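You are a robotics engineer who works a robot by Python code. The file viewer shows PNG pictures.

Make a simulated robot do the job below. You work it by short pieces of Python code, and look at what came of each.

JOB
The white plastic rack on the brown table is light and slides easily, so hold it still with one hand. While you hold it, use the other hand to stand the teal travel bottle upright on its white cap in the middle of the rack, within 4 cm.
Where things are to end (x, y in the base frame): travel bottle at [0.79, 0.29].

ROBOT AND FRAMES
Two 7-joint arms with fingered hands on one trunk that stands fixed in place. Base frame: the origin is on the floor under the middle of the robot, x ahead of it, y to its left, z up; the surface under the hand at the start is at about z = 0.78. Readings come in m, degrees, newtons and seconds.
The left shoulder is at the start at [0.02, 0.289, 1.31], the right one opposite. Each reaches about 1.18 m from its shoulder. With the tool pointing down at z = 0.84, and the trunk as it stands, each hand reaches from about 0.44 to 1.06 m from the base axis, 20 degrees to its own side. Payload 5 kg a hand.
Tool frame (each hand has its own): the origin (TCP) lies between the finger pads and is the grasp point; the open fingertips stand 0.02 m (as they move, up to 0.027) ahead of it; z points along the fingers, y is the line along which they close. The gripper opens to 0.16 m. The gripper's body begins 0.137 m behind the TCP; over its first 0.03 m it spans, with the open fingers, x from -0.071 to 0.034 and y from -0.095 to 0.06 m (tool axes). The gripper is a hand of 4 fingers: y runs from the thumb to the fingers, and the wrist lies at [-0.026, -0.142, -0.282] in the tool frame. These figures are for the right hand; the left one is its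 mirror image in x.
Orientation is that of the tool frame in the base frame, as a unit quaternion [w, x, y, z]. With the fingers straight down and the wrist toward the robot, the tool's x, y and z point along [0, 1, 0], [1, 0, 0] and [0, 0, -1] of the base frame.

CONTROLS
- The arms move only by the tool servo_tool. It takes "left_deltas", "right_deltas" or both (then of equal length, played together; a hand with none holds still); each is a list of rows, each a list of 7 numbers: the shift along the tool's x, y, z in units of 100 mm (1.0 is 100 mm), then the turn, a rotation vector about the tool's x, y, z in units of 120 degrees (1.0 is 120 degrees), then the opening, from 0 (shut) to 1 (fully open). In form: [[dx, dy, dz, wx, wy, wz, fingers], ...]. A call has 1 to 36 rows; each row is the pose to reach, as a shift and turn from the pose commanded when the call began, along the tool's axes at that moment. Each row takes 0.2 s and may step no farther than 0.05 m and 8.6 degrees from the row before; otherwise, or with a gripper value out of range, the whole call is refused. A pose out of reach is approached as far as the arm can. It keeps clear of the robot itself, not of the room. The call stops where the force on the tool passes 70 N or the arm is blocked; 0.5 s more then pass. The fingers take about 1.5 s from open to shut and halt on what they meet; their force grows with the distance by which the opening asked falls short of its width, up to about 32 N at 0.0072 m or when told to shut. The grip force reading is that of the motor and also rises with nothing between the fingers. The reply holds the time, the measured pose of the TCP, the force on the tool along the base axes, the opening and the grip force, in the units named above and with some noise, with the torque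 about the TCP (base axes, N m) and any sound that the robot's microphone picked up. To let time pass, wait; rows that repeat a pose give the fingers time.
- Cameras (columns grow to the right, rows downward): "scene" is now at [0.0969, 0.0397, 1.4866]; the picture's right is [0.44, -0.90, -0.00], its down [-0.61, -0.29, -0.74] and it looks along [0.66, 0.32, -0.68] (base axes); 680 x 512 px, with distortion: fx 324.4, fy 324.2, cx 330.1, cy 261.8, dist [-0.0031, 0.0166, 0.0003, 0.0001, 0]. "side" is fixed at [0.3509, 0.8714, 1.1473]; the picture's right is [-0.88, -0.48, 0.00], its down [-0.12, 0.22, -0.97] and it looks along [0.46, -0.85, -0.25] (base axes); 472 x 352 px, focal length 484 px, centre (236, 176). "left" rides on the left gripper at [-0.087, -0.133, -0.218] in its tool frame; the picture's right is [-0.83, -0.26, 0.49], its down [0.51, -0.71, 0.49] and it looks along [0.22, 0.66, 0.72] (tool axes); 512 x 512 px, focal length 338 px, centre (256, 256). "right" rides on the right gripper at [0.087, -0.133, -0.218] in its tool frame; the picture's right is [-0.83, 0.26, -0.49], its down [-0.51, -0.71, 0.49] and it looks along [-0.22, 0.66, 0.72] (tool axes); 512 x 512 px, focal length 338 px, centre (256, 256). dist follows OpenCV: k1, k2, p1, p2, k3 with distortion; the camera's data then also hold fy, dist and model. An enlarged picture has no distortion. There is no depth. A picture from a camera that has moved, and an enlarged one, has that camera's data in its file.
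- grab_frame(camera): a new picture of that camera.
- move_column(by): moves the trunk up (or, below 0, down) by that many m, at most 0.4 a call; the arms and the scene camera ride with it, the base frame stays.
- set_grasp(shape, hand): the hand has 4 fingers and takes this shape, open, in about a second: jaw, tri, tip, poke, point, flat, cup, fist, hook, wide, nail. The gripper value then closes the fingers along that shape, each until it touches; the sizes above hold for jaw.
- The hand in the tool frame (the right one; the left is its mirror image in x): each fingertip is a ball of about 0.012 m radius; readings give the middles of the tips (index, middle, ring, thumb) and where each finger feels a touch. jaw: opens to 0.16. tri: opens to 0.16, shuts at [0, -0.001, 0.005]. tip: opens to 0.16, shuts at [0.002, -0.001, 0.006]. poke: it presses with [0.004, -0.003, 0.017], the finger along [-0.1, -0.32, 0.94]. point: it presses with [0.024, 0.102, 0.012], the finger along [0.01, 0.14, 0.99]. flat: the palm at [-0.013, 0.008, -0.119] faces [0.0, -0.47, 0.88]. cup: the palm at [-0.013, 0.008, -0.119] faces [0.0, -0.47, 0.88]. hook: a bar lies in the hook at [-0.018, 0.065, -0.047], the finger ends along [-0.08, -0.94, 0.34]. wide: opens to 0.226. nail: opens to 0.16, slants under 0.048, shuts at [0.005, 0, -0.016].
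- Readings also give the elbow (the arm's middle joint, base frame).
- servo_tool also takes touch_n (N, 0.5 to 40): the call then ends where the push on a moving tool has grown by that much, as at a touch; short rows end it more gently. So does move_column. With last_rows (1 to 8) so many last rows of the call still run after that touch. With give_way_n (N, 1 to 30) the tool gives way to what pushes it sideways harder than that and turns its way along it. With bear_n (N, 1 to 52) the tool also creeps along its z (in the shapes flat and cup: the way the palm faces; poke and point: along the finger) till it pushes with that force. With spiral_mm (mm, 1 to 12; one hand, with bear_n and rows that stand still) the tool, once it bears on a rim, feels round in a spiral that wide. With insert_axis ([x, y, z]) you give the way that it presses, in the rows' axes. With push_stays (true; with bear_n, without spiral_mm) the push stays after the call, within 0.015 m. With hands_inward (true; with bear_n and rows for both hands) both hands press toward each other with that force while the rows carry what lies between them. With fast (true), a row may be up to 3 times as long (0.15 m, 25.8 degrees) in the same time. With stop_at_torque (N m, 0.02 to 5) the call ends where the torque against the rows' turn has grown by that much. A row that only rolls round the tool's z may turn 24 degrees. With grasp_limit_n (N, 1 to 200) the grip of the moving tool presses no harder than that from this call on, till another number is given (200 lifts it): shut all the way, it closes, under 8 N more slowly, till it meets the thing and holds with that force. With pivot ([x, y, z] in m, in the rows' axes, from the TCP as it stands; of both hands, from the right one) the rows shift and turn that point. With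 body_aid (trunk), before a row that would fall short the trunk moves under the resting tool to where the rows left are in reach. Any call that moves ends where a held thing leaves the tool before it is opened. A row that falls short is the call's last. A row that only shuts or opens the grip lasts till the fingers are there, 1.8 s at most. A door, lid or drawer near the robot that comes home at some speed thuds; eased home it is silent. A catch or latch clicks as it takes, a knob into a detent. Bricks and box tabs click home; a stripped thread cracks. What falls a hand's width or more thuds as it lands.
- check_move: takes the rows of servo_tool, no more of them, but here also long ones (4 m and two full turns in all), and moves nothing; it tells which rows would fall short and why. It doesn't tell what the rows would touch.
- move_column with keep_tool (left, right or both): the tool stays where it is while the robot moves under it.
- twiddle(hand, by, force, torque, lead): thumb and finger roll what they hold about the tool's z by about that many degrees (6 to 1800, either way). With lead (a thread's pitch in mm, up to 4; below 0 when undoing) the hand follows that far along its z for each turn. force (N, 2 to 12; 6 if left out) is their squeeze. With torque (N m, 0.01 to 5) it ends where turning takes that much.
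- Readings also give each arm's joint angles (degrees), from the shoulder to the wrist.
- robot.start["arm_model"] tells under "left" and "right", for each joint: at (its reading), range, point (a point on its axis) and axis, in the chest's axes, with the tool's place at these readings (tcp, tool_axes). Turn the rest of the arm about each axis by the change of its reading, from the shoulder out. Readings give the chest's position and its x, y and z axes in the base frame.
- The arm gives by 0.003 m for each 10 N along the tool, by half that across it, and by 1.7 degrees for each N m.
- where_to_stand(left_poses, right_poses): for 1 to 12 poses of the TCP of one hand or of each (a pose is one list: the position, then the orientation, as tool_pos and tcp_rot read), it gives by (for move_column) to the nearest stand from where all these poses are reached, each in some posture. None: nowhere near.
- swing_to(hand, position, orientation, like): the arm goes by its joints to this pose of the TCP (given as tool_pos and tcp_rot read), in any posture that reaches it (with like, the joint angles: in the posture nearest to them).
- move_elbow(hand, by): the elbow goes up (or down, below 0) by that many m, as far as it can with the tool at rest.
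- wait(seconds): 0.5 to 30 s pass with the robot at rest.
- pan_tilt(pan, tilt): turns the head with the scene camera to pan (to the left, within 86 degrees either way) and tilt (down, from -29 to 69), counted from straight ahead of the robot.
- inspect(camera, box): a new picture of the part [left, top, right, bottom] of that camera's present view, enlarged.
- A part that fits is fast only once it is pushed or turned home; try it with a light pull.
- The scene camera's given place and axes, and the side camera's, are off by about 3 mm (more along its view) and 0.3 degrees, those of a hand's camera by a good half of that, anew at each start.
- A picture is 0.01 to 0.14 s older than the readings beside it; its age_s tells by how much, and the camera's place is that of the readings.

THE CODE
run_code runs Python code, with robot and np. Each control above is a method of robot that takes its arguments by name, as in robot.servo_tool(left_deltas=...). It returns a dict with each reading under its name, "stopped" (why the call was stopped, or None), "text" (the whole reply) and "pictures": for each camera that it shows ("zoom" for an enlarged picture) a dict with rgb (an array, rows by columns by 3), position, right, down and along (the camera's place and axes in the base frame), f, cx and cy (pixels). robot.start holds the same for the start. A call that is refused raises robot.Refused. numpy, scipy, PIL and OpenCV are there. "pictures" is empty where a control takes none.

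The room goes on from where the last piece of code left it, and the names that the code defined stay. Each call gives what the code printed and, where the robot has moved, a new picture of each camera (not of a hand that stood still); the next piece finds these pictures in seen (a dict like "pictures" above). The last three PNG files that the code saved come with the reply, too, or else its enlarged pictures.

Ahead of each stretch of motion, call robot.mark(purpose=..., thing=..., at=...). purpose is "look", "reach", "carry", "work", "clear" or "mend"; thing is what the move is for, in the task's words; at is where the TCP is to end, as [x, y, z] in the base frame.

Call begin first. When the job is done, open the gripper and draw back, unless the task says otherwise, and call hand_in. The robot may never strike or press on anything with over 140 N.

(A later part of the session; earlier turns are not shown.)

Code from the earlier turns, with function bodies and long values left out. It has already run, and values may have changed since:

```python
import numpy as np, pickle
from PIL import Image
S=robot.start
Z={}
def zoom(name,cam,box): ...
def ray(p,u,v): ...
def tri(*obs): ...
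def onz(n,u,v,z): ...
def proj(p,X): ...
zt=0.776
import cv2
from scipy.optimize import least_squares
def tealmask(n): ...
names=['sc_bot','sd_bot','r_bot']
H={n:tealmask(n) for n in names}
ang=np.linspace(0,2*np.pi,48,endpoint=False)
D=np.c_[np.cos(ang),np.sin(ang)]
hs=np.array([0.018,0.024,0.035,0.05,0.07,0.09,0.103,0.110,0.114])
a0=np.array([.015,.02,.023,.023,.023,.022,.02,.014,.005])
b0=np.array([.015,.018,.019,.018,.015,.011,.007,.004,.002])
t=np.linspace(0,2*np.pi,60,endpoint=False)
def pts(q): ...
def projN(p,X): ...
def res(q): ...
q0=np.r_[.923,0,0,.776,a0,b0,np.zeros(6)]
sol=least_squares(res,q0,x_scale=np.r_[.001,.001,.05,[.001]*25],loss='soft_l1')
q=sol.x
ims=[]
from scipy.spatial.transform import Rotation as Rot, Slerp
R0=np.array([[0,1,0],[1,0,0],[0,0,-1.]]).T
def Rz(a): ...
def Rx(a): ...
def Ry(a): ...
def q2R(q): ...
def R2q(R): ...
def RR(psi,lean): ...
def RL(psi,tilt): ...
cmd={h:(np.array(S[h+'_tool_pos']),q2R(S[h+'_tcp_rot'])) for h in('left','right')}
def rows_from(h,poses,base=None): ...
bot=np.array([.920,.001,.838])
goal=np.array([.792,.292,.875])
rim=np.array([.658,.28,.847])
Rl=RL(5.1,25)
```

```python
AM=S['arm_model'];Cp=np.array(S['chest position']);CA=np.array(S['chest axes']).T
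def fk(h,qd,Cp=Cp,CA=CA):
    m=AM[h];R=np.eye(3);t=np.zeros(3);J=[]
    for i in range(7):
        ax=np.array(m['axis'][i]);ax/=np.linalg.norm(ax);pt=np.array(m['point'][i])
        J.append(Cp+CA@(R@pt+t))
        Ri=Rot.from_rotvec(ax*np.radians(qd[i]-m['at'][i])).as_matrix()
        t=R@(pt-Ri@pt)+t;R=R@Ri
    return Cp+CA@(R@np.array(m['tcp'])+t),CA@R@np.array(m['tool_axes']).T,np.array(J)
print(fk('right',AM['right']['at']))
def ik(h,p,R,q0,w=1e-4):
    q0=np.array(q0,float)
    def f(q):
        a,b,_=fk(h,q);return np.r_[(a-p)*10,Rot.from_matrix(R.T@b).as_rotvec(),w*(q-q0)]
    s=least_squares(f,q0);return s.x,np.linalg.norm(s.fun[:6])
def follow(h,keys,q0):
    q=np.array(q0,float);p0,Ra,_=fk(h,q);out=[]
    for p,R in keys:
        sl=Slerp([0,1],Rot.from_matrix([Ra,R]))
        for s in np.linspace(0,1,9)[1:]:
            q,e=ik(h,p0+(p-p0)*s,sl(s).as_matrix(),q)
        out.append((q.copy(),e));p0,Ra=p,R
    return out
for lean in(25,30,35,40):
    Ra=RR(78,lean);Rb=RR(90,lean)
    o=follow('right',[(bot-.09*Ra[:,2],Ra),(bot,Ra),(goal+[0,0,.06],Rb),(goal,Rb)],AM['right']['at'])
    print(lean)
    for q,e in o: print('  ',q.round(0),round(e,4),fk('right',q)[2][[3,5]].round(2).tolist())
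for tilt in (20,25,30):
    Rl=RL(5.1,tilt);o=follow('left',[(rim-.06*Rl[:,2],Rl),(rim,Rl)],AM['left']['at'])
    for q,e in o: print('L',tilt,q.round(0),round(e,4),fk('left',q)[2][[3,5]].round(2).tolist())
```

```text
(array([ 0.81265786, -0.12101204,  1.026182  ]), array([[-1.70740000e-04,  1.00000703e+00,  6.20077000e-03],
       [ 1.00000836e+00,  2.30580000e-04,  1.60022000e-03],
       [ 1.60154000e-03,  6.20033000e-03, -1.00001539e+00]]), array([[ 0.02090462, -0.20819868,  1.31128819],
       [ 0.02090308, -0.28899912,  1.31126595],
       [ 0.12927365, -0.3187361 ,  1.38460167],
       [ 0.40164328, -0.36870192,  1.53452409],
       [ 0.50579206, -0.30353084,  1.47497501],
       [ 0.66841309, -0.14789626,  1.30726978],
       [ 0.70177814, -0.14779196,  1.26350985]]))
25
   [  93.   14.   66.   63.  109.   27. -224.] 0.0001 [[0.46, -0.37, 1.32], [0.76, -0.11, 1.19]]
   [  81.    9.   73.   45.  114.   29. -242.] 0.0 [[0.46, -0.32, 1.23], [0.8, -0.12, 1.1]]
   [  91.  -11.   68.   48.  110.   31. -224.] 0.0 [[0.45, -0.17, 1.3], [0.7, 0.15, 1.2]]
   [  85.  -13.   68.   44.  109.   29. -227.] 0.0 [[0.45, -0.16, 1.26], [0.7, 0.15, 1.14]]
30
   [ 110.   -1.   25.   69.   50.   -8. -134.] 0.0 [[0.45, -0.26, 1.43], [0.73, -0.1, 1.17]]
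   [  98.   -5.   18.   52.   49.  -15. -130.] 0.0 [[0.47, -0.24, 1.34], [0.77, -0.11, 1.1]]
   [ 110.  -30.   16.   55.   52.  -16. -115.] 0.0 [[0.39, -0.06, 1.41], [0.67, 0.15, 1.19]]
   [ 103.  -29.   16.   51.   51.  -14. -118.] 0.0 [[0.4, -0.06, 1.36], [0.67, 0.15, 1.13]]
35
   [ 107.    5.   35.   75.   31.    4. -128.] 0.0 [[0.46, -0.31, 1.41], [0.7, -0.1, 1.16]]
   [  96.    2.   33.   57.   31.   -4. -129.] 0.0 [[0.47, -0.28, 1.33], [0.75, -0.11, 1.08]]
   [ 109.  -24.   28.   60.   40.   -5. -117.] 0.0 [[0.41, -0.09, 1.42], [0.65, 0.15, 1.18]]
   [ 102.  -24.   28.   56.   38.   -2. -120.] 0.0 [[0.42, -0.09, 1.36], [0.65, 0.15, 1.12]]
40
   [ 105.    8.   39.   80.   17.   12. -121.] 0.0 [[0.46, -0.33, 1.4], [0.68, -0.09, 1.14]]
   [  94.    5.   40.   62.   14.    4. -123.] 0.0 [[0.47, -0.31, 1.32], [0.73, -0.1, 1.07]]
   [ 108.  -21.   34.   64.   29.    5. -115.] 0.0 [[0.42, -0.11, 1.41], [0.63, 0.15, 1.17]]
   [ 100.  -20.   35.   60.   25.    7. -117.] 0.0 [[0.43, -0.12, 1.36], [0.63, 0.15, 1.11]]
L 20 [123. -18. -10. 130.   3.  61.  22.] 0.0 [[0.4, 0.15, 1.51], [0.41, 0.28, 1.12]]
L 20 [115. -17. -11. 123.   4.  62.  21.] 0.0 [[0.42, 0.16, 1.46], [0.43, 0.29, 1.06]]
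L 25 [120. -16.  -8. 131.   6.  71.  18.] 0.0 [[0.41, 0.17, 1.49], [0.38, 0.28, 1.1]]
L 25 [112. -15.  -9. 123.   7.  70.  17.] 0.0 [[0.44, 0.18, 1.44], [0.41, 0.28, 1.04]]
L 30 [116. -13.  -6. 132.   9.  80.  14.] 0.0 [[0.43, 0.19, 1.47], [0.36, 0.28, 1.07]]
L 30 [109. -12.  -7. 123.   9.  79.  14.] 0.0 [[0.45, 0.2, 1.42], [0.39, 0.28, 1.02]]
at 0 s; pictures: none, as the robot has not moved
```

```python
def spheres(h,p,R,op):
    L=[];yt=op/2+.012
    def chain(a):
        for (p1,r1),(p2,r2) in zip(a[:-1],a[1:]):
            for s in np.linspace(0,1,5): L.append(np.r_[np.array(p1)*(1-s)+np.array(p2)*s,r1*(1-s)+r2*s])
    for x in(.013,-.019,-.05):
        chain([((x,yt,.005),.012),((x,yt+.015,-.03),.016),((x,.055+op*.25,-.07),.018),((x,.045,-.12),.022),((x*.8,-.02,-.165),.03),((x*.6-.01,-.08,-.2),.035)])
    chain([((0,-yt,.005),.012),((0,-yt-.018,-.04),.018),((0,-.06-op*.15,-.1),.025),((0,-.06,-.15),.035)])
    chain([((-.026,-.09,-.215),.05),((-.026,-.142,-.282),.06)])
    chain([((.087,-.133,-.218),.03),((0,-.11,-.24),.025)])
    L=np.array(L)
    if h=='left':L[:,0]*=-1
    return np.c_[L[:,:3]@R.T+p,L[:,3]]
def clear(A,B):
    return (np.linalg.norm(A[:,None,:3]-B[None,:,:3],axis=2)-A[:,None,3]-B[None,:,3]).min()
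for tilt,ll in((25,0),(35,0),(45,0),(55,0),(35,15),(45,15)):
  Rl=RL(5.1,tilt)@Ry(-ll)
  for ry in(.28,.295):
    A=spheres('left',np.array([.657,ry,.847]),Rl,.01)
    print(tilt,ll,ry,Rl[:,2].round(2),[[round(clear(A,spheres('right',goal,RR(ps,le),.06)),3) for ps in(78,90,105,120)] for le in(28,35)])
for lean in(28,30,35):
  for psi2 in (100,110,120):
    Ra=RR(78,lean);Rb=RR(psi2,lean)
    P=[(bot-.09*Ra[:,2],Ra,.5),(bot,Ra,.5),(bot+[-.02,.02,.1],Ra,.5),(goal+[0,0,.06],Rb,.5),(goal,Rb,.5),(goal+[0,0,.08],Rb,.5)]
    r=robot.check_move(right_deltas=rows_from('right',P));print(lean,psi2,r['text'].split('\n')[0])
for tilt in(35,45,55):
    Rl=RL(5.1,tilt);print(tilt,robot.check_move(left_deltas=rows_from('left',[(rim-.06*Rl[:,2],Rl,.3),(rim,Rl,.3)]))['text'].split('\n')[0])
    o=follow('left',[(rim-.06*Rl[:,2],Rl),(rim,Rl)],AM['left']['at'])
    for q,e in o: print('L',tilt,q.round(0),round(e,4),fk('left',q)[2][[3,5]].round(2).tolist())
# check hand readings against the fixed cameras
ims=[]
for n in('side','scene'):
    im=cv2.resize(Z[n]['rgb'],None,fx=2,fy=2,interpolation=cv2.INTER_CUBIC)
    for h in('left','right'):
        for t_ in S[h+'_fingertips']:
            X=cmd[h][0]+cmd[h][1]@np.array(t_);u=proj(Z[n],X)*2
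            cv2.circle(im,(int(u[0]),int(u[1])),int(2*.012*Z[n]['f']/((X-Z[n]['position'])@Z[n]['along'])),(255,0,0),1)
    Image.fromarray(im).save(n+'_tips.png')
```

```text
25 0 0.28 [ 0.42  0.04 -0.91] [[np.float64(0.016), np.float64(0.019), np.float64(0.013), np.float64(0.005)], [np.float64(-0.002), np.float64(-0.002), np.float64(0.001), np.float64(-0.006)]]
25 0 0.295 [ 0.42  0.04 -0.91] [[np.float64(0.017), np.float64(0.019), np.float64(0.012), np.float64(0.003)], [np.float64(-0.002), np.float64(-0.001), np.float64(-0.001), np.float64(-0.006)]]
35 0 0.28 [ 0.57  0.05 -0.82] [[np.float64(0.028), np.float64(0.034), np.float64(0.026), np.float64(0.018)], [np.float64(0.009), np.float64(0.016), np.float64(0.013), np.float64(0.006)]]
35 0 0.295 [ 0.57  0.05 -0.82] [[np.float64(0.035), np.float64(0.033), np.float64(0.024), np.float64(0.017)], [np.float64(0.016), np.float64(0.016), np.float64(0.01), np.float64(0.006)]]
45 0 0.28 [ 0.7   0.06 -0.71] [[np.float64(0.037), np.float64(0.046), np.float64(0.041), np.float64(0.033)], [np.float64(0.019), np.float64(0.029), np.float64(0.025), np.float64(0.021)]]
45 0 0.295 [ 0.7   0.06 -0.71] [[np.float64(0.046), np.float64(0.046), np.float64(0.038), np.float64(0.032)], [np.float64(0.029), np.float64(0.028), np.float64(0.024), np.float64(0.02)]]
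55 0 0.28 [ 0.82  0.07 -0.57] [[np.float64(0.044), np.float64(0.06), np.float64(0.055), np.float64(0.048)], [np.float64(0.026), np.float64(0.041), np.float64(0.04), np.float64(0.037)]]
55 0 0.295 [ 0.82  0.07 -0.57] [[np.float64(0.054), np.float64(0.059), np.float64(0.053), np.float64(0.047)], [np.float64(0.038), np.float64(0.04), np.float64(0.039), np.float64(0.035)]]
35 15 0.28 [ 0.57 -0.21 -0.79] [[np.float64(0.036), np.float64(0.035), np.float64(0.025), np.float64(0.016)], [np.float64(0.016), np.float64(0.017), np.float64(0.012), np.float64(0.007)]]
35 15 0.295 [ 0.57 -0.21 -0.79] [[np.float64(0.036), np.float64(0.033), np.float64(0.024), np.float64(0.017)], [np.float64(0.017), np.float64(0.016), np.float64(0.011), np.float64(0.005)]]
45 15 0.28 [ 0.7  -0.2  -0.68] [[np.float64(0.048), np.float64(0.045), np.float64(0.037), np.float64(0.03)], [np.float64(0.03), np.float64(0.028), np.float64(0.023), np.float64(0.021)]]
45 15 0.295 [ 0.7  -0.2  -0.68] [[np.float64(0.047), np.float64(0.045), np.float64(0.037), np.float64(0.031)], [np.float64(0.03), np.float64(0.028), np.float64(0.025), np.float64(0.02)]]
28 100 every row is in reach
28 110 every row is in reach
28 120 every row is in reach
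30 100 every row is in reach
30 110 every row is in reach
30 120 every row is in reach
35 100 every row is in reach
35 110 every row is in reach
35 120 every row is in reach
35 every row is in reach
L 35 [112. -10.  -4. 131.  10.  90.  11.] 0.0 [[0.44, 0.21, 1.44], [0.34, 0.28, 1.05]]
L 35 [106.  -9.  -5. 122.  10.  87.  10.] 0.0 [[0.46, 0.22, 1.4], [0.38, 0.28, 1.0]]
45 every row is in reach
L 45 [103.  -4.  -0. 129.   9. 108.   5.] 0.0 [[0.46, 0.26, 1.37], [0.31, 0.28, 0.99]]
L 45 [ 99.  -3.  -1. 119.   8. 102.   4.] 0.0 [[0.47, 0.26, 1.34], [0.36, 0.28, 0.95]]
55 every row is in reach
L 55 [ 93.   1.   3. 123.   5. 122.  -0.] 0.0 [[0.47, 0.29, 1.3], [0.3, 0.27, 0.93]]
L 55 [ 91.   1.   2. 114.   4. 114.  -1.] 0.0 [[0.47, 0.3, 1.29], [0.34, 0.28, 0.89]]
at 0 s; pictures: scene, side, side_tips.png, scene_tips.png
```

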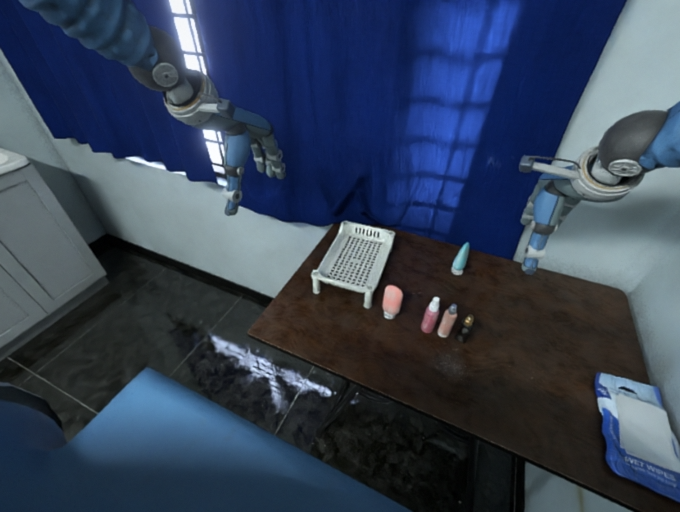

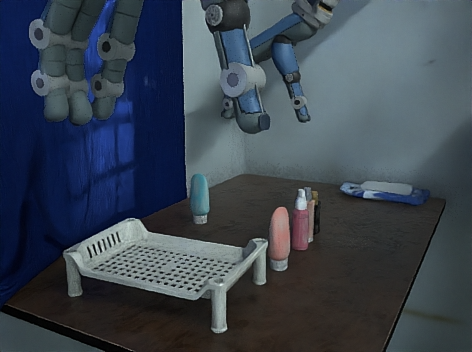

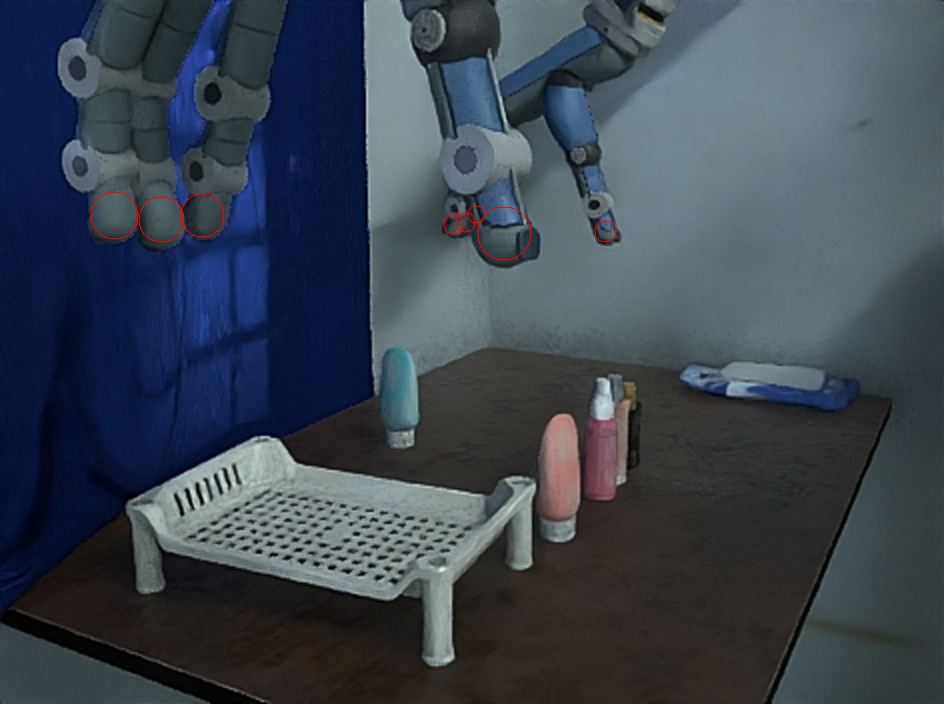

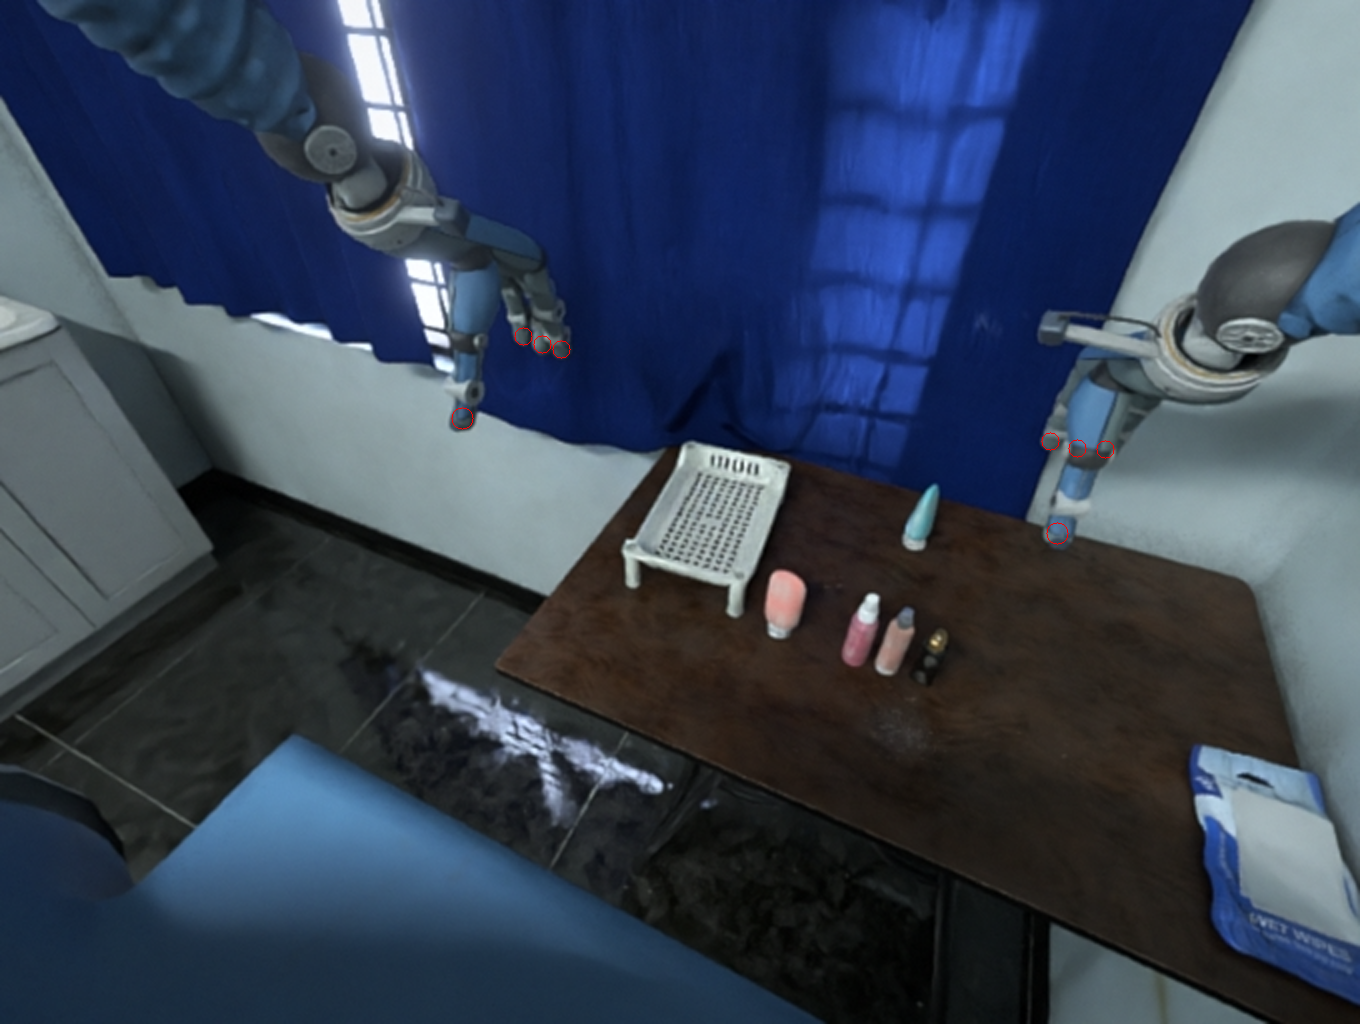

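```python
from scipy.interpolate import CubicSpline
def ease(n,k=.25):
    # trapezoid speed profile, n samples in (0,1]
    t=np.linspace(0,1,401);v=np.minimum(1,np.minimum(t,1-t)/k+.15);s=np.r_[0,np.cumsum((v[1:]+v[:-1])/2)];s/=s[-1]
    return np.interp(np.linspace(0,1,n+1)[1:],t,s)
def bez(P,s):
    P=[np.array(p,float) for p in P]
    while len(P)>1:P=[a*(1-s)+b*s for a,b in zip(P[:-1],P[1:])]
    return P[0]
def path(P,Ra,Rb,g0,g1,n,gs=.7,rs=(0,1)):
    sl=Slerp([0,1],Rot.from_matrix([Ra,Rb]))
    return [(bez(P,s),sl(np.clip((s-rs[0])/(rs[1]-rs[0]),0,1)).as_matrix(),g0+(g1-g0)*min(1,s/gs)) for s in ease(n)]
def steps(h,poses):
    pp=[cmd[h]]+[(p,R) for p,R,g in poses]
    return max(np.linalg.norm(b[0]-a[0]) for a,b in zip(pp[:-1],pp[1:])),max(np.degrees(Rot.from_matrix(a[1].T@b[1]).magnitude()) for a,b in zip(pp[:-1],pp[1:]))
def go(left=None,right=None,**kw):
    a={}
    if left:a['left_deltas']=rows_from('left',left)
    if right:a['right_deltas']=rows_from('right',right)
    r=robot.servo_tool(**a,**kw)
    for h,P in(('left',left),('right',right)):
        if P: cmd[h]=(P[-1][0].copy(),P[-1][1].copy()) if not r['stopped'] else (np.array(r[h+'_tool_pos']),q2R(r[h+'_tcp_rot']))
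    print(r['text']);return r
Rl=RL(5.1,40);rim=np.array([.6565,.288,.847]);Ra=RR(78,28);Rb=RR(86,28)
bot=np.array([.920,.001,.840])
preL=rim-.055*Rl[:,2];preR=bot-.09*Ra[:,2]
N=15
PL=path([cmd['left'][0],preL-.08*Rl[:,2]+[0,.03,0],preL],cmd['left'][1],Rl,1,.3,N)
PR=path([cmd['right'][0],preR-.07*Ra[:,2]+[0,-.02,0],preR],cmd['right'][1],Ra,1,.45,N)
print(steps('left',PL),steps('right',PR))
def col(x,y,top,r): return np.array([[x,y,z,r] for z in np.arange(.79,top-r+.011,.01)])
teal=np.vstack([col(.91,.003,.89,.015),col(.93,-.001,.89,.015)])
others=np.vstack([col(.667,.138,.893,.025),col(.667,.034,.897,.017),col(.671,-.008,.897,.015),col(.676,-.052,.88,.015)])
for p,R,g in PR:
    A=spheres('right',p,R,g*.16);print(round(clear(A,teal),3),round(clear(A,others),3),round((A[:,0]+A[:,3]).max(),3),end=' | ')
A=spheres('right',bot,Ra,.07);print('\nat grasp',clear(A,others),(A[:,0]+A[:,3]).max())
A=spheres('right',goal,Rb,.06);B=spheres('left',rim,Rl,.01);print('at goal',clear(A,others),clear(A,B),clear(B,others))
PL2=PL+[(rim,Rl,.05)]*5;PR2=PR+[(bot,Ra,.4),(bot+[-.02,.02,.1],Ra,.2),(goal+[0,0,.06],Rb,.2),(goal,Rb,.4),(goal+[0,0,.08],Rb,.4)]
print(robot.check_move(left_deltas=rows_from('left',PL2),right_deltas=rows_from('right',PR2))['text'])
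```

```text
(np.float64(0.033909959083813425), np.float64(3.2850483435385947)) (np.float64(0.017792746542901902), np.float64(6.6806043949168945))
0.138 0.137 0.944 | 0.128 0.134 0.945 | 0.114 0.129 0.947 | 0.1 0.126 0.948 | 0.088 0.125 0.948 | 0.079 0.126 0.948 | 0.072 0.129 0.946 | 0.066 0.134 0.945 | 0.061 0.139 0.942 | 0.054 0.142 0.94 | 0.049 0.145 0.942 | 0.045 0.148 0.944 | 0.042 0.151 0.945 | 0.04 0.152 0.946 | 0.039 0.151 0.946 | 
at grasp 0.08943517494265073 0.987250565358626
at goal 0.0967654437835126 0.04075154752696862 0.09810490927723925
every row is in reach
left fingertips at the last pose, as now bent (base frame): [[0.729, 0.282, 0.904], [0.728, 0.312, 0.904], [0.722, 0.341, 0.909], [0.587, 0.281, 0.787]]
right fingertips at the last pose, as now bent (base frame): [[0.789, 0.383, 0.948], [0.816, 0.382, 0.961], [0.839, 0.381, 0.98], [0.785, 0.199, 0.954]]
at 0 s; pictures: scene, side
```

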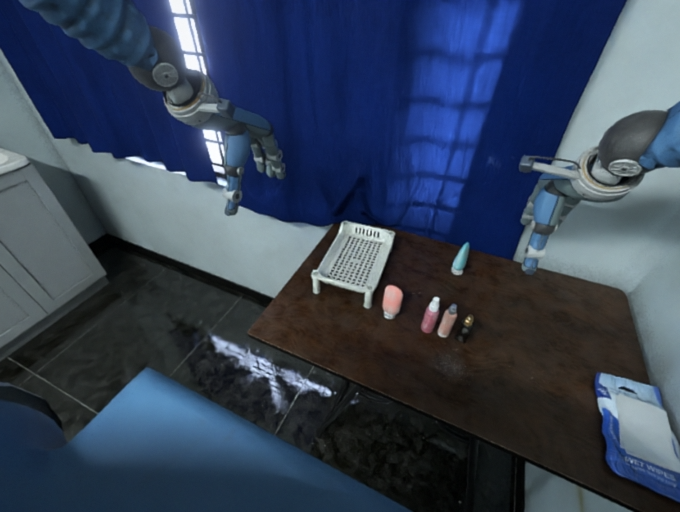

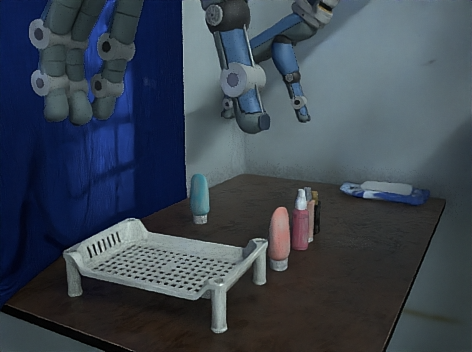

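```python
PL=path([cmd['left'][0],preL-.08*Rl[:,2]+[0,.03,0],preL],cmd['left'][1],Rl,1,.3,12)
print(steps('left',PL))
robot.mark(purpose='reach',thing='white plastic rack',at=rim.tolist())
r=go(left=PL)
```

```text
(np.float64(0.041512152215657676), np.float64(4.106310429423246))
time: 3.9
left_tool_pos: [0.6196, 0.2833, 0.8905]
left_tcp_rot: [0.231, 0.635, 0.692, 0.252]
left_ft_force: [-0.1, -0.5, -0.2]
left_ft_torque: [-0.02, -0.01, -0.01]
left_opening: 0.0484
left_gripper_force: 0.0
left_shape: jaw
left_fingertips: [[-0.01, 0.0356, 0.0059], [0.02, 0.0362, 0.0061], [0.0485, 0.0366, -0.0002], [0.0002, -0.037, 0.0039]]
left_joint angles: [107.0, -10.3, -5.0, 131.4, 11.5, 99.7, 12.8]
left_elbow: [0.4502, 0.2121, 1.4072]
right_tool_pos: [0.8207, -0.1192, 1.0184]
right_tcp_rot: [-0.001, 0.707, 0.707, -0.002]
right_ft_force: [-0.4, -0.3, -0.2]
right_ft_torque: [0.0, 0.02, 0.02]
right_opening: 0.1597
right_gripper_force: 0.1
right_shape: jaw
right_fingertips: [[0.0115, 0.0909, 0.0046], [-0.0187, 0.0918, 0.0063], [-0.0479, 0.0934, -0.0002], [-0.0002, -0.0926, 0.0031]]
right_joint angles: [124.1, 12.6, 35.0, 88.8, 86.1, 34.3, -100.1]
right_elbow: [0.4002, -0.3662, 1.5343]
left joints allow a turn about the tool's z of: [200.0, -280.0]
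trunk travel left (down, up): [-0.312, 0.378]
chest position: [0.0107, -0.0003, 1.3095]
chest axes: [[1.0, 0.0, -0.0082], [0.0, 1.0, -0.0001], [0.0082, 0.0001, 1.0]]
head pan, tilt: [25.9, 42.1]
at 4 s; pictures: scene, left, side
```

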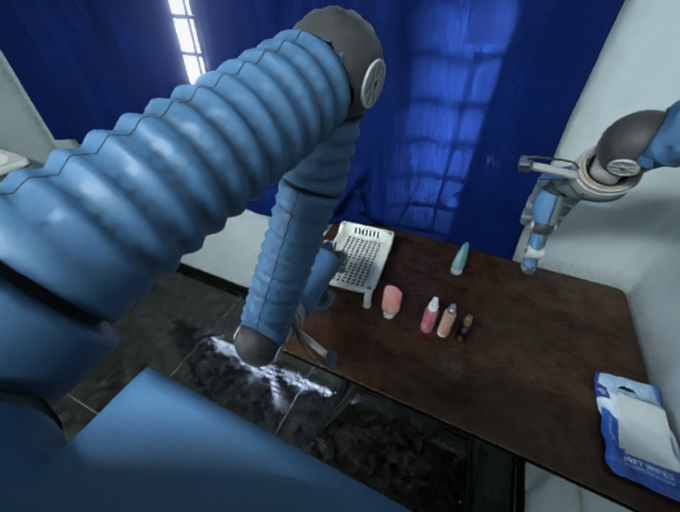

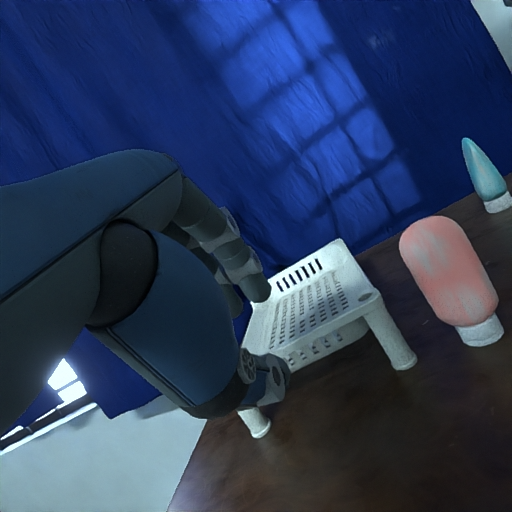

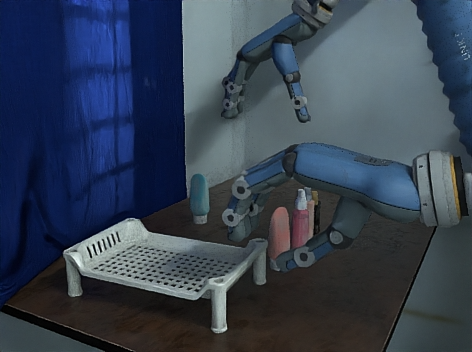

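```python
zoom('l2','left',[225,230,425,445])
zoom('sd2','side',[195,170,345,340])
for n in('l2','sd2'):
    im=cv2.resize(Z[n]['rgb'],None,fx=2,fy=2,interpolation=cv2.INTER_CUBIC)
    for X in([0.6596,0.3579,0.85],[0.6735,0.2033,0.8502],[0.6585,0.3579,0.776],[0.6725,0.2028,0.7758],[.6551,.2754,.85],[.6615,.2783,.85],[.6605,.2132,.85],[.6585,.235,.843]):
        u=proj(Z[n],X)*2;cv2.circle(im,(int(u[0]),int(u[1])),3,(255,0,0),-1)
    Image.fromarray(im).save(n+'.png')
```

```text
l2 {'position': array([0.3875, 0.1768, 0.9735]), 'right': array([ 0.1859, -0.8207, -0.5404]), 'down': array([-0.2743,  0.4848, -0.8306]), 'along': array([ 0.9436,  0.3025, -0.135 ]), 'f': 804.3, 'cx': 91.7, 'cy': 61.9, 'age_s': 0.031, 'rgb': (512, 512, 3)}
sd2 {'position': array([0.3509, 0.8714, 1.1473]), 'right': array([-0.8774, -0.4798,  0.    ]), 'down': array([-0.1185,  0.2167, -0.969 ]), 'along': array([ 0.4649, -0.8502, -0.247 ]), 'f': 1001.2, 'cx': 165.6, 'cy': 12.4, 'age_s': 0.036, 'rgb': (352, 472, 3)}
at 4 s; pictures: l2.png, sd2.png
```

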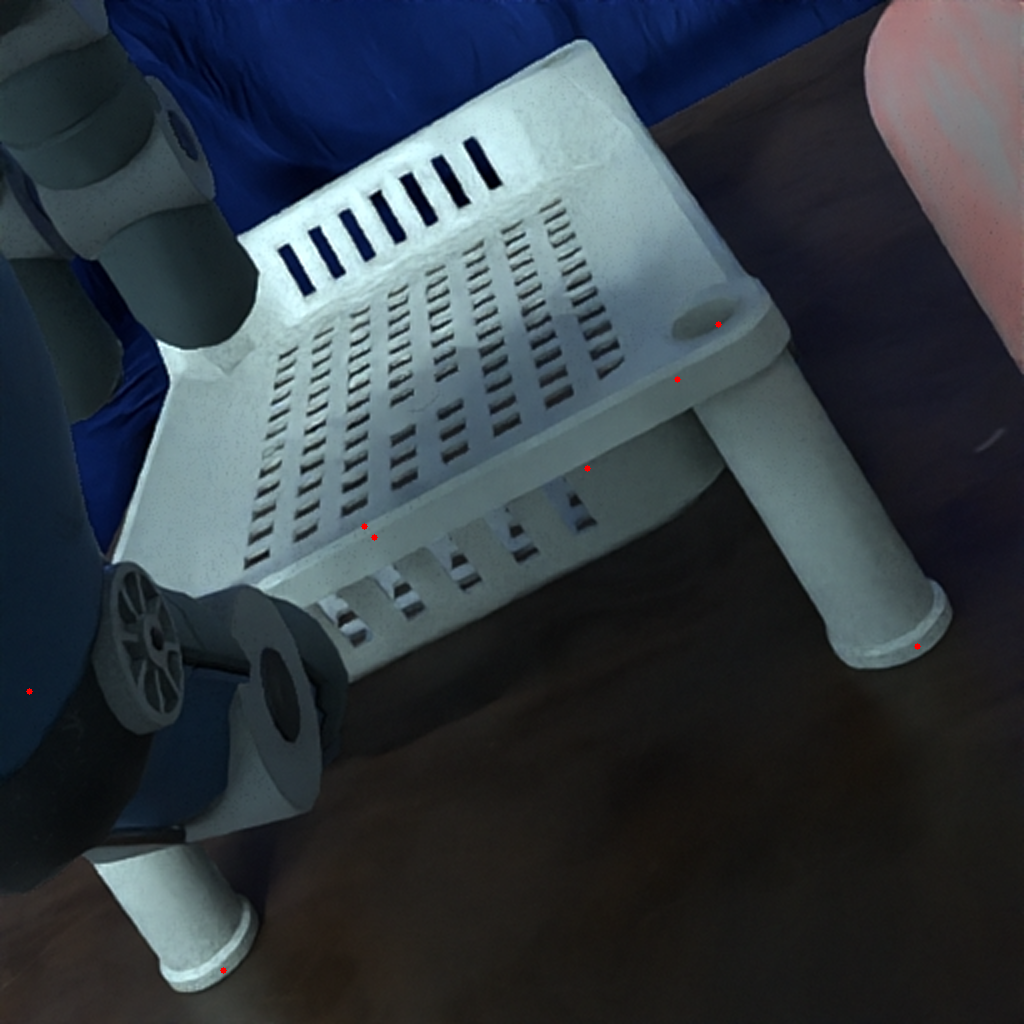

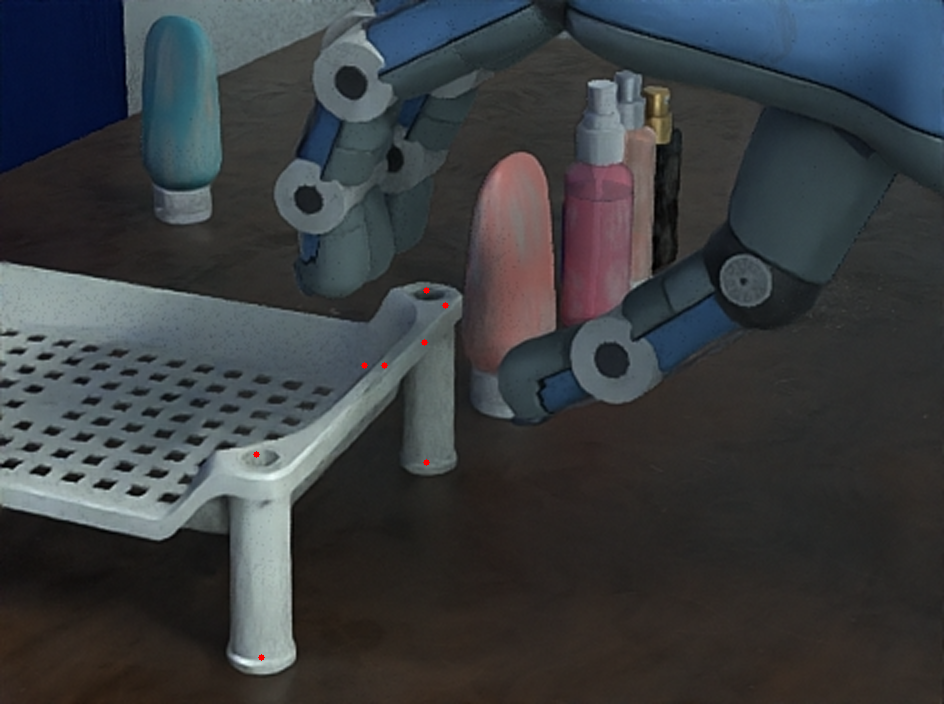

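```python
print('NR hole',tri(('sc_rack',403,353),('sd2',214.5,146),('l2',353,159)))
print('NL hole',tri(('sc_rack',173,292),('sd2',130,229),('l_rack',331,435)))
# outer face of the lip: top and bottom edge seen from the hand camera, on the plane of that face
def onplane(n,u,v,p0,nr):
    o,d=ray(Z[n],u,v);return (o+d*((np.array(p0)-o)@nr)/(d@nr)).round(4)
nr=np.array([np.cos(np.radians(5.1)),np.sin(np.radians(5.1)),0])
print([onplane('l2',u/2,v/2,[.6535,.2754,.85],nr) for u,v in((400,520),(420,548),(600,410),(615,440))])
cmd['left']=((cmd['left'][0]+2*np.array(r['left_tool_pos']))/3,cmd['left'][1])
rim=np.array([.6545,.288,.849])
P=path([cmd['left'][0],rim],Rl,Rl,.3,.2,5,gs=1)+[(rim,Rl,0)]
robot.mark(purpose='reach',thing='white plastic rack',at=rim.tolist())
r=go(left=P,grasp_limit_n=8)
zoom('sd3','side',[195,200,305,340])
zoom('l3','left',[150,260,400,500])
```

```text
NR hole (array([0.6729, 0.204 , 0.8515]), [0.0012, 0.0019, 0.0013])
NL hole (array([0.6597, 0.3579, 0.8499]), [0.001, 0.0017, 0.0008])
[array([0.6541, 0.2689, 0.8515]), array([0.6541, 0.2687, 0.8449]), array([0.6578, 0.2273, 0.8523]), array([0.6577, 0.2279, 0.846 ])]
time: 7.3
left_tool_pos: [0.6547, 0.2887, 0.8506]
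left_tcp_rot: [0.231, 0.635, 0.693, 0.252]
left_ft_force: [0.7, 0.5, 1.2]
left_ft_torque: [-0.01, 0.03, 0.02]
left_opening: 0.0063
left_gripper_force: 8.0
left_shape: jaw
left_fingertips: [[-0.0105, 0.0122, 0.0073], [0.0183, 0.0138, 0.0066], [0.0478, 0.019, 0.0005], [0.0003, -0.0195, 0.0046]]
left_touch: [[-0.0115, 0.0026, 0.0041], [0.0185, 0.0041, 0.0022], -, [0.0006, -0.0083, 0.0066]]
left_joint angles: [102.8, -9.5, -5.9, 123.2, 10.9, 95.8, 11.9]
left_elbow: [0.4574, 0.2183, 1.3738]
right_tool_pos: [0.8207, -0.1192, 1.0185]
right_tcp_rot: [-0.001, 0.707, 0.707, -0.002]
right_ft_force: [-0.2, -0.8, 0.4]
right_ft_torque: [0.0, -0.01, 0.0]
right_opening: 0.1597
right_gripper_force: 0.1
right_shape: jaw
right_fingertips: [[0.0115, 0.0909, 0.0046], [-0.0187, 0.0918, 0.0063], [-0.0479, 0.0934, -0.0002], [-0.0002, -0.0926, 0.0031]]
right_joint angles: [124.1, 12.6, 35.0, 88.9, 86.1, 34.3, -100.0]
right_elbow: [0.4002, -0.3662, 1.5343]
left joints allow a turn about the tool's z of: [200.0, -280.0]
trunk travel left (down, up): [-0.312, 0.378]
chest position: [0.0108, -0.0003, 1.3095]
chest axes: [[1.0, 0.0, -0.0083], [0.0, 1.0, -0.0001], [0.0083, 0.0001, 1.0]]
head pan, tilt: [25.9, 42.1]
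sd3 {'position': array([0.3509, 0.8714, 1.1473]), 'right': array([-0.8774, -0.4798,  0.    ]), 'down': array([-0.1185,  0.2167, -0.969 ]), 'along': array([ 0.4649, -0.8502, -0.247 ]), 'f': 1215.8, 'cx': 200.8, 'cy': -60.3, 'age_s': 0.041, 'rgb': (352, 472, 3)}
l3 {'position': array([0.4199, 0.1806, 0.9327]), 'right': array([ 0.1852, -0.8213, -0.5396]), 'down': array([-0.274 ,  0.4841, -0.831 ]), 'along': array([ 0.9437,  0.3018, -0.1354]), 'f': 691.7, 'cx': 217.1, 'cy': 2.0, 'age_s': 0.036, 'rgb': (512, 512, 3)}
at 7 s; pictures: scene, left, side, sd3.png, l3.png
```

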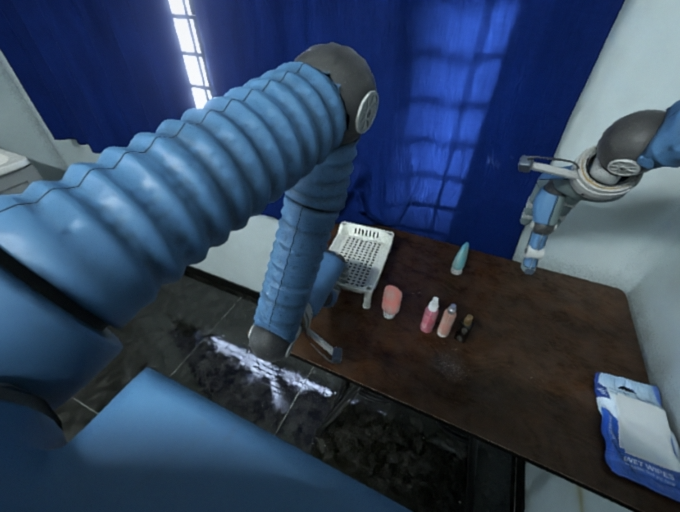

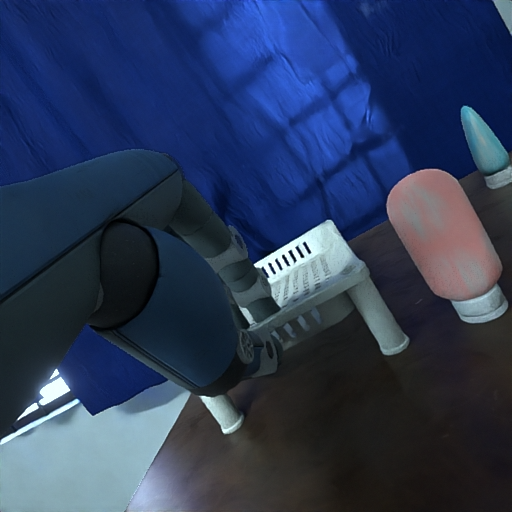

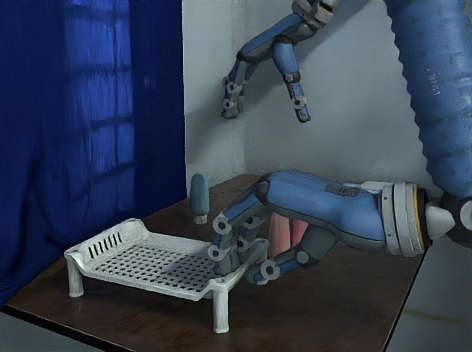

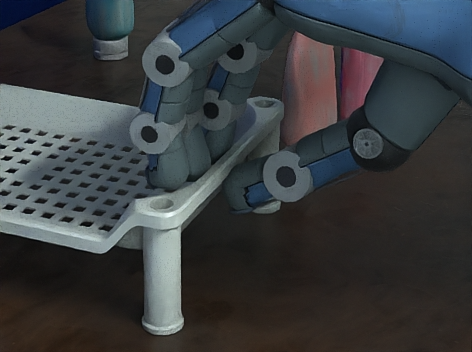

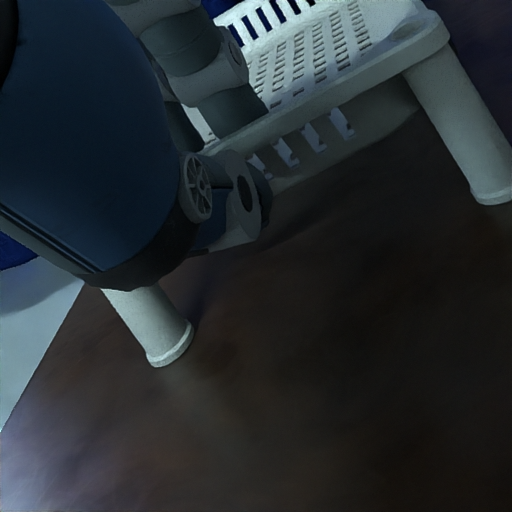

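```python
cmd['right']=((cmd['right'][0]+2*np.array(r['right_tool_pos']))/3,cmd['right'][1])
PR=path([cmd['right'][0],preR-.07*Ra[:,2]+[0,-.02,0],preR],cmd['right'][1],Ra,1,.45,13)
print(steps('right',PR))
c=robot.check_move(right_deltas=rows_from('right',PR+[(bot,Ra,.4),(bot+[-.02,.02,.1],Ra,.2),(goal+[0,0,.06],Rb,.2),(goal,Rb,.4)]))['text'];print(c)
if c.startswith('every'):
    robot.mark(purpose='reach',thing='teal travel bottle',at=bot.tolist())
    r=go(right=PR)
    zoom('sd_rack_b','side',[50,165,290,345])
    p=robot.grab_frame(camera='right')['pictures']['right'];u=proj(p,[.92,0,.835]);print(u)
    zoom('r2','right',[int(u[0]-110),int(u[1]-110),int(u[0]+110),int(u[1]+110)])
    zoom('sd_bot2','side',[150,130,270,230])
```

```text
(np.float64(0.01995060133955004), np.float64(7.708389686442572))
every row is in reach
right fingertips at the last pose, as now bent (base frame): [[0.789, 0.383, 0.868], [0.816, 0.382, 0.881], [0.838, 0.381, 0.9], [0.785, 0.199, 0.874]]
time: 11.3
left_tool_pos: [0.6546, 0.2894, 0.85]
left_tcp_rot: [0.231, 0.635, 0.693, 0.252]
left_ft_force: [0.1, -0.9, 2.8]
left_ft_torque: [-0.01, 0.03, 0.0]
left_opening: 0.0051
left_gripper_force: 8.7
left_shape: jaw
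left_fingertips: [[-0.0098, 0.013, 0.0069], [0.0183, 0.0138, 0.0066], [0.0484, 0.0182, -0.0001], [0.0003, -0.0195, 0.0046]]
left_touch: [[-0.0105, 0.0026, 0.0037], [0.0203, 0.0045, 0.0026], -, [0.0001, -0.0081, 0.0076]]
left_joint angles: [102.7, -9.5, -6.0, 123.2, 10.8, 95.9, 11.9]
left_elbow: [0.4574, 0.2183, 1.3738]
right_tool_pos: [0.8771, 0.0096, 0.9209]
right_tcp_rot: [0.241, 0.1, 0.965, -0.025]
right_ft_force: [0.4, 0.6, 1.0]
right_ft_torque: [-0.01, 0.01, -0.02]
right_opening: 0.0719
right_gripper_force: 0.0
right_shape: jaw
right_fingertips: [[0.0097, 0.0478, 0.0056], [-0.0193, 0.0474, 0.0053], [-0.0478, 0.0487, -0.0005], [0.0002, -0.0487, 0.0035]]
right_joint angles: [114.0, -7.8, 13.7, 70.4, 71.9, -16.6, -144.0]
right_elbow: [0.4368, -0.2199, 1.4592]
right joints allow a turn about the tool's z of: [0.0, -50.0]
trunk travel left (down, up): [-0.312, 0.378]
chest position: [0.0115, 0.0015, 1.3111]
chest axes: [[1.0, 0.0, -0.0084], [0.0, 1.0, -0.0009], [0.0084, 0.0009, 1.0]]
head pan, tilt: [25.9, 42.1]
sd_rack_b {'position': array([0.3509, 0.8714, 1.1473]), 'right': array([-0.8774, -0.4798,  0.    ]), 'down': array([-0.1185,  0.2167, -0.969 ]), 'along': array([ 0.4649, -0.8502, -0.247 ]), 'f': 945.6, 'cx': 365.1, 'cy': 21.5, 'age_s': 0.052, 'rgb': (352, 472, 3)}
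[208.36064374 360.37079987]
r2 {'position': array([ 0.6746, -0.0844,  1.0719]), 'right': array([0.5511, 0.1471, 0.8214]), 'down': array([ 0.5158, -0.8338, -0.1968]), 'along': array([ 0.6559,  0.5321, -0.5354]), 'f': 786.0, 'cx': 367.7, 'cy': 14.0, 'age_s': 0.029, 'rgb': (512, 512, 3)}
sd_bot2 {'position': array([0.3509, 0.8714, 1.1473]), 'right': array([-0.8774, -0.4798,  0.    ]), 'down': array([-0.1185,  0.2167, -0.969 ]), 'along': array([ 0.4649, -0.8502, -0.247 ]), 'f': 1702.1, 'cx': 327.5, 'cy': 161.9, 'age_s': 0.052, 'rgb': (352, 472, 3)}
at 11 s; pictures: scene, right, side, sd_rack_b.png, r2.png, sd_bot2.png
```

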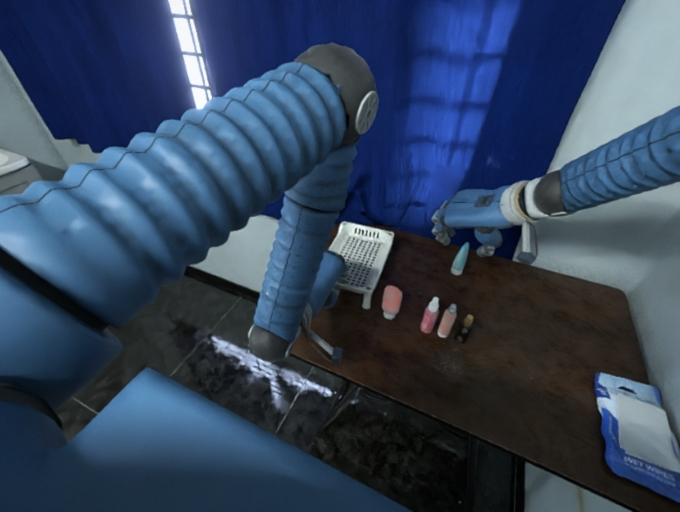

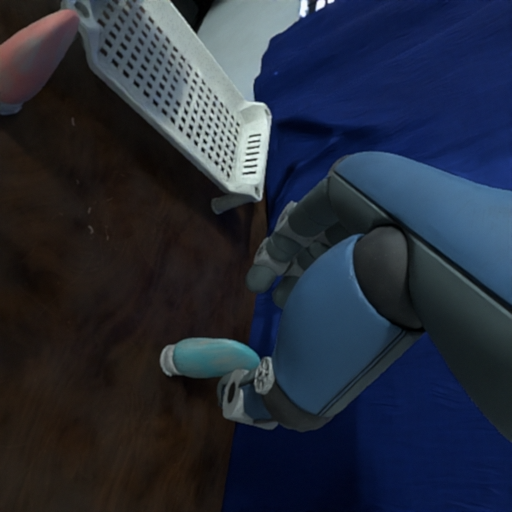

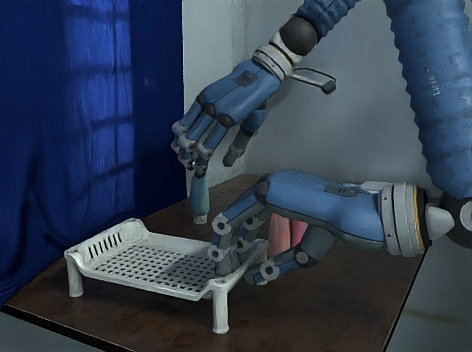

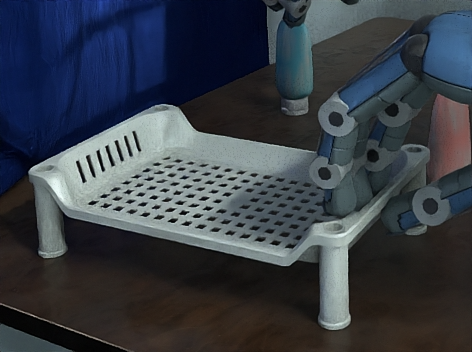

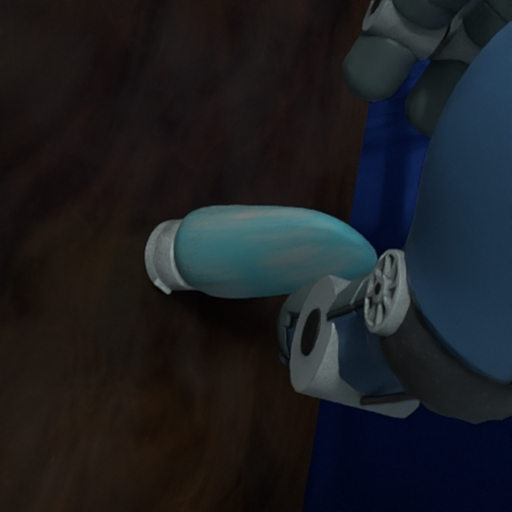

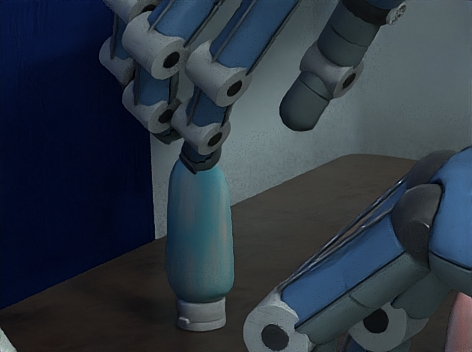

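```python
q=sol.x.copy()
im=cv2.resize(Z['r2']['rgb'],None,fx=2,fy=2,interpolation=cv2.INTER_CUBIC)
capP=np.vstack([np.c_[q[0]+.0155*np.cos(t),q[1]+.0155*np.sin(t),np.full_like(t,z)] for z in(.777,.795)])
for P_ in(pts(q),capP):
    cv2.polylines(im,[cv2.convexHull((projN(Z['r2'],P_)*2).astype(np.int32))],True,(255,0,0),1)
Image.fromarray(im).save('r2fit.png')
print(tri(('sc_bot',352,338),('r_bot',267,397),('r2',163,288)))
print(tri(('sd_bot',236,308),('r_bot',213,362),('r2',167,255)))
```

```text
(array([ 0.9155, -0.0139,  0.7863]), [0.0011, 0.0015, 0.0007])
(array([0.9206, 0.0016, 0.7768]), [0.0013, 0.0013, 0.0015])
at 11 s; pictures: r2fit.png
```

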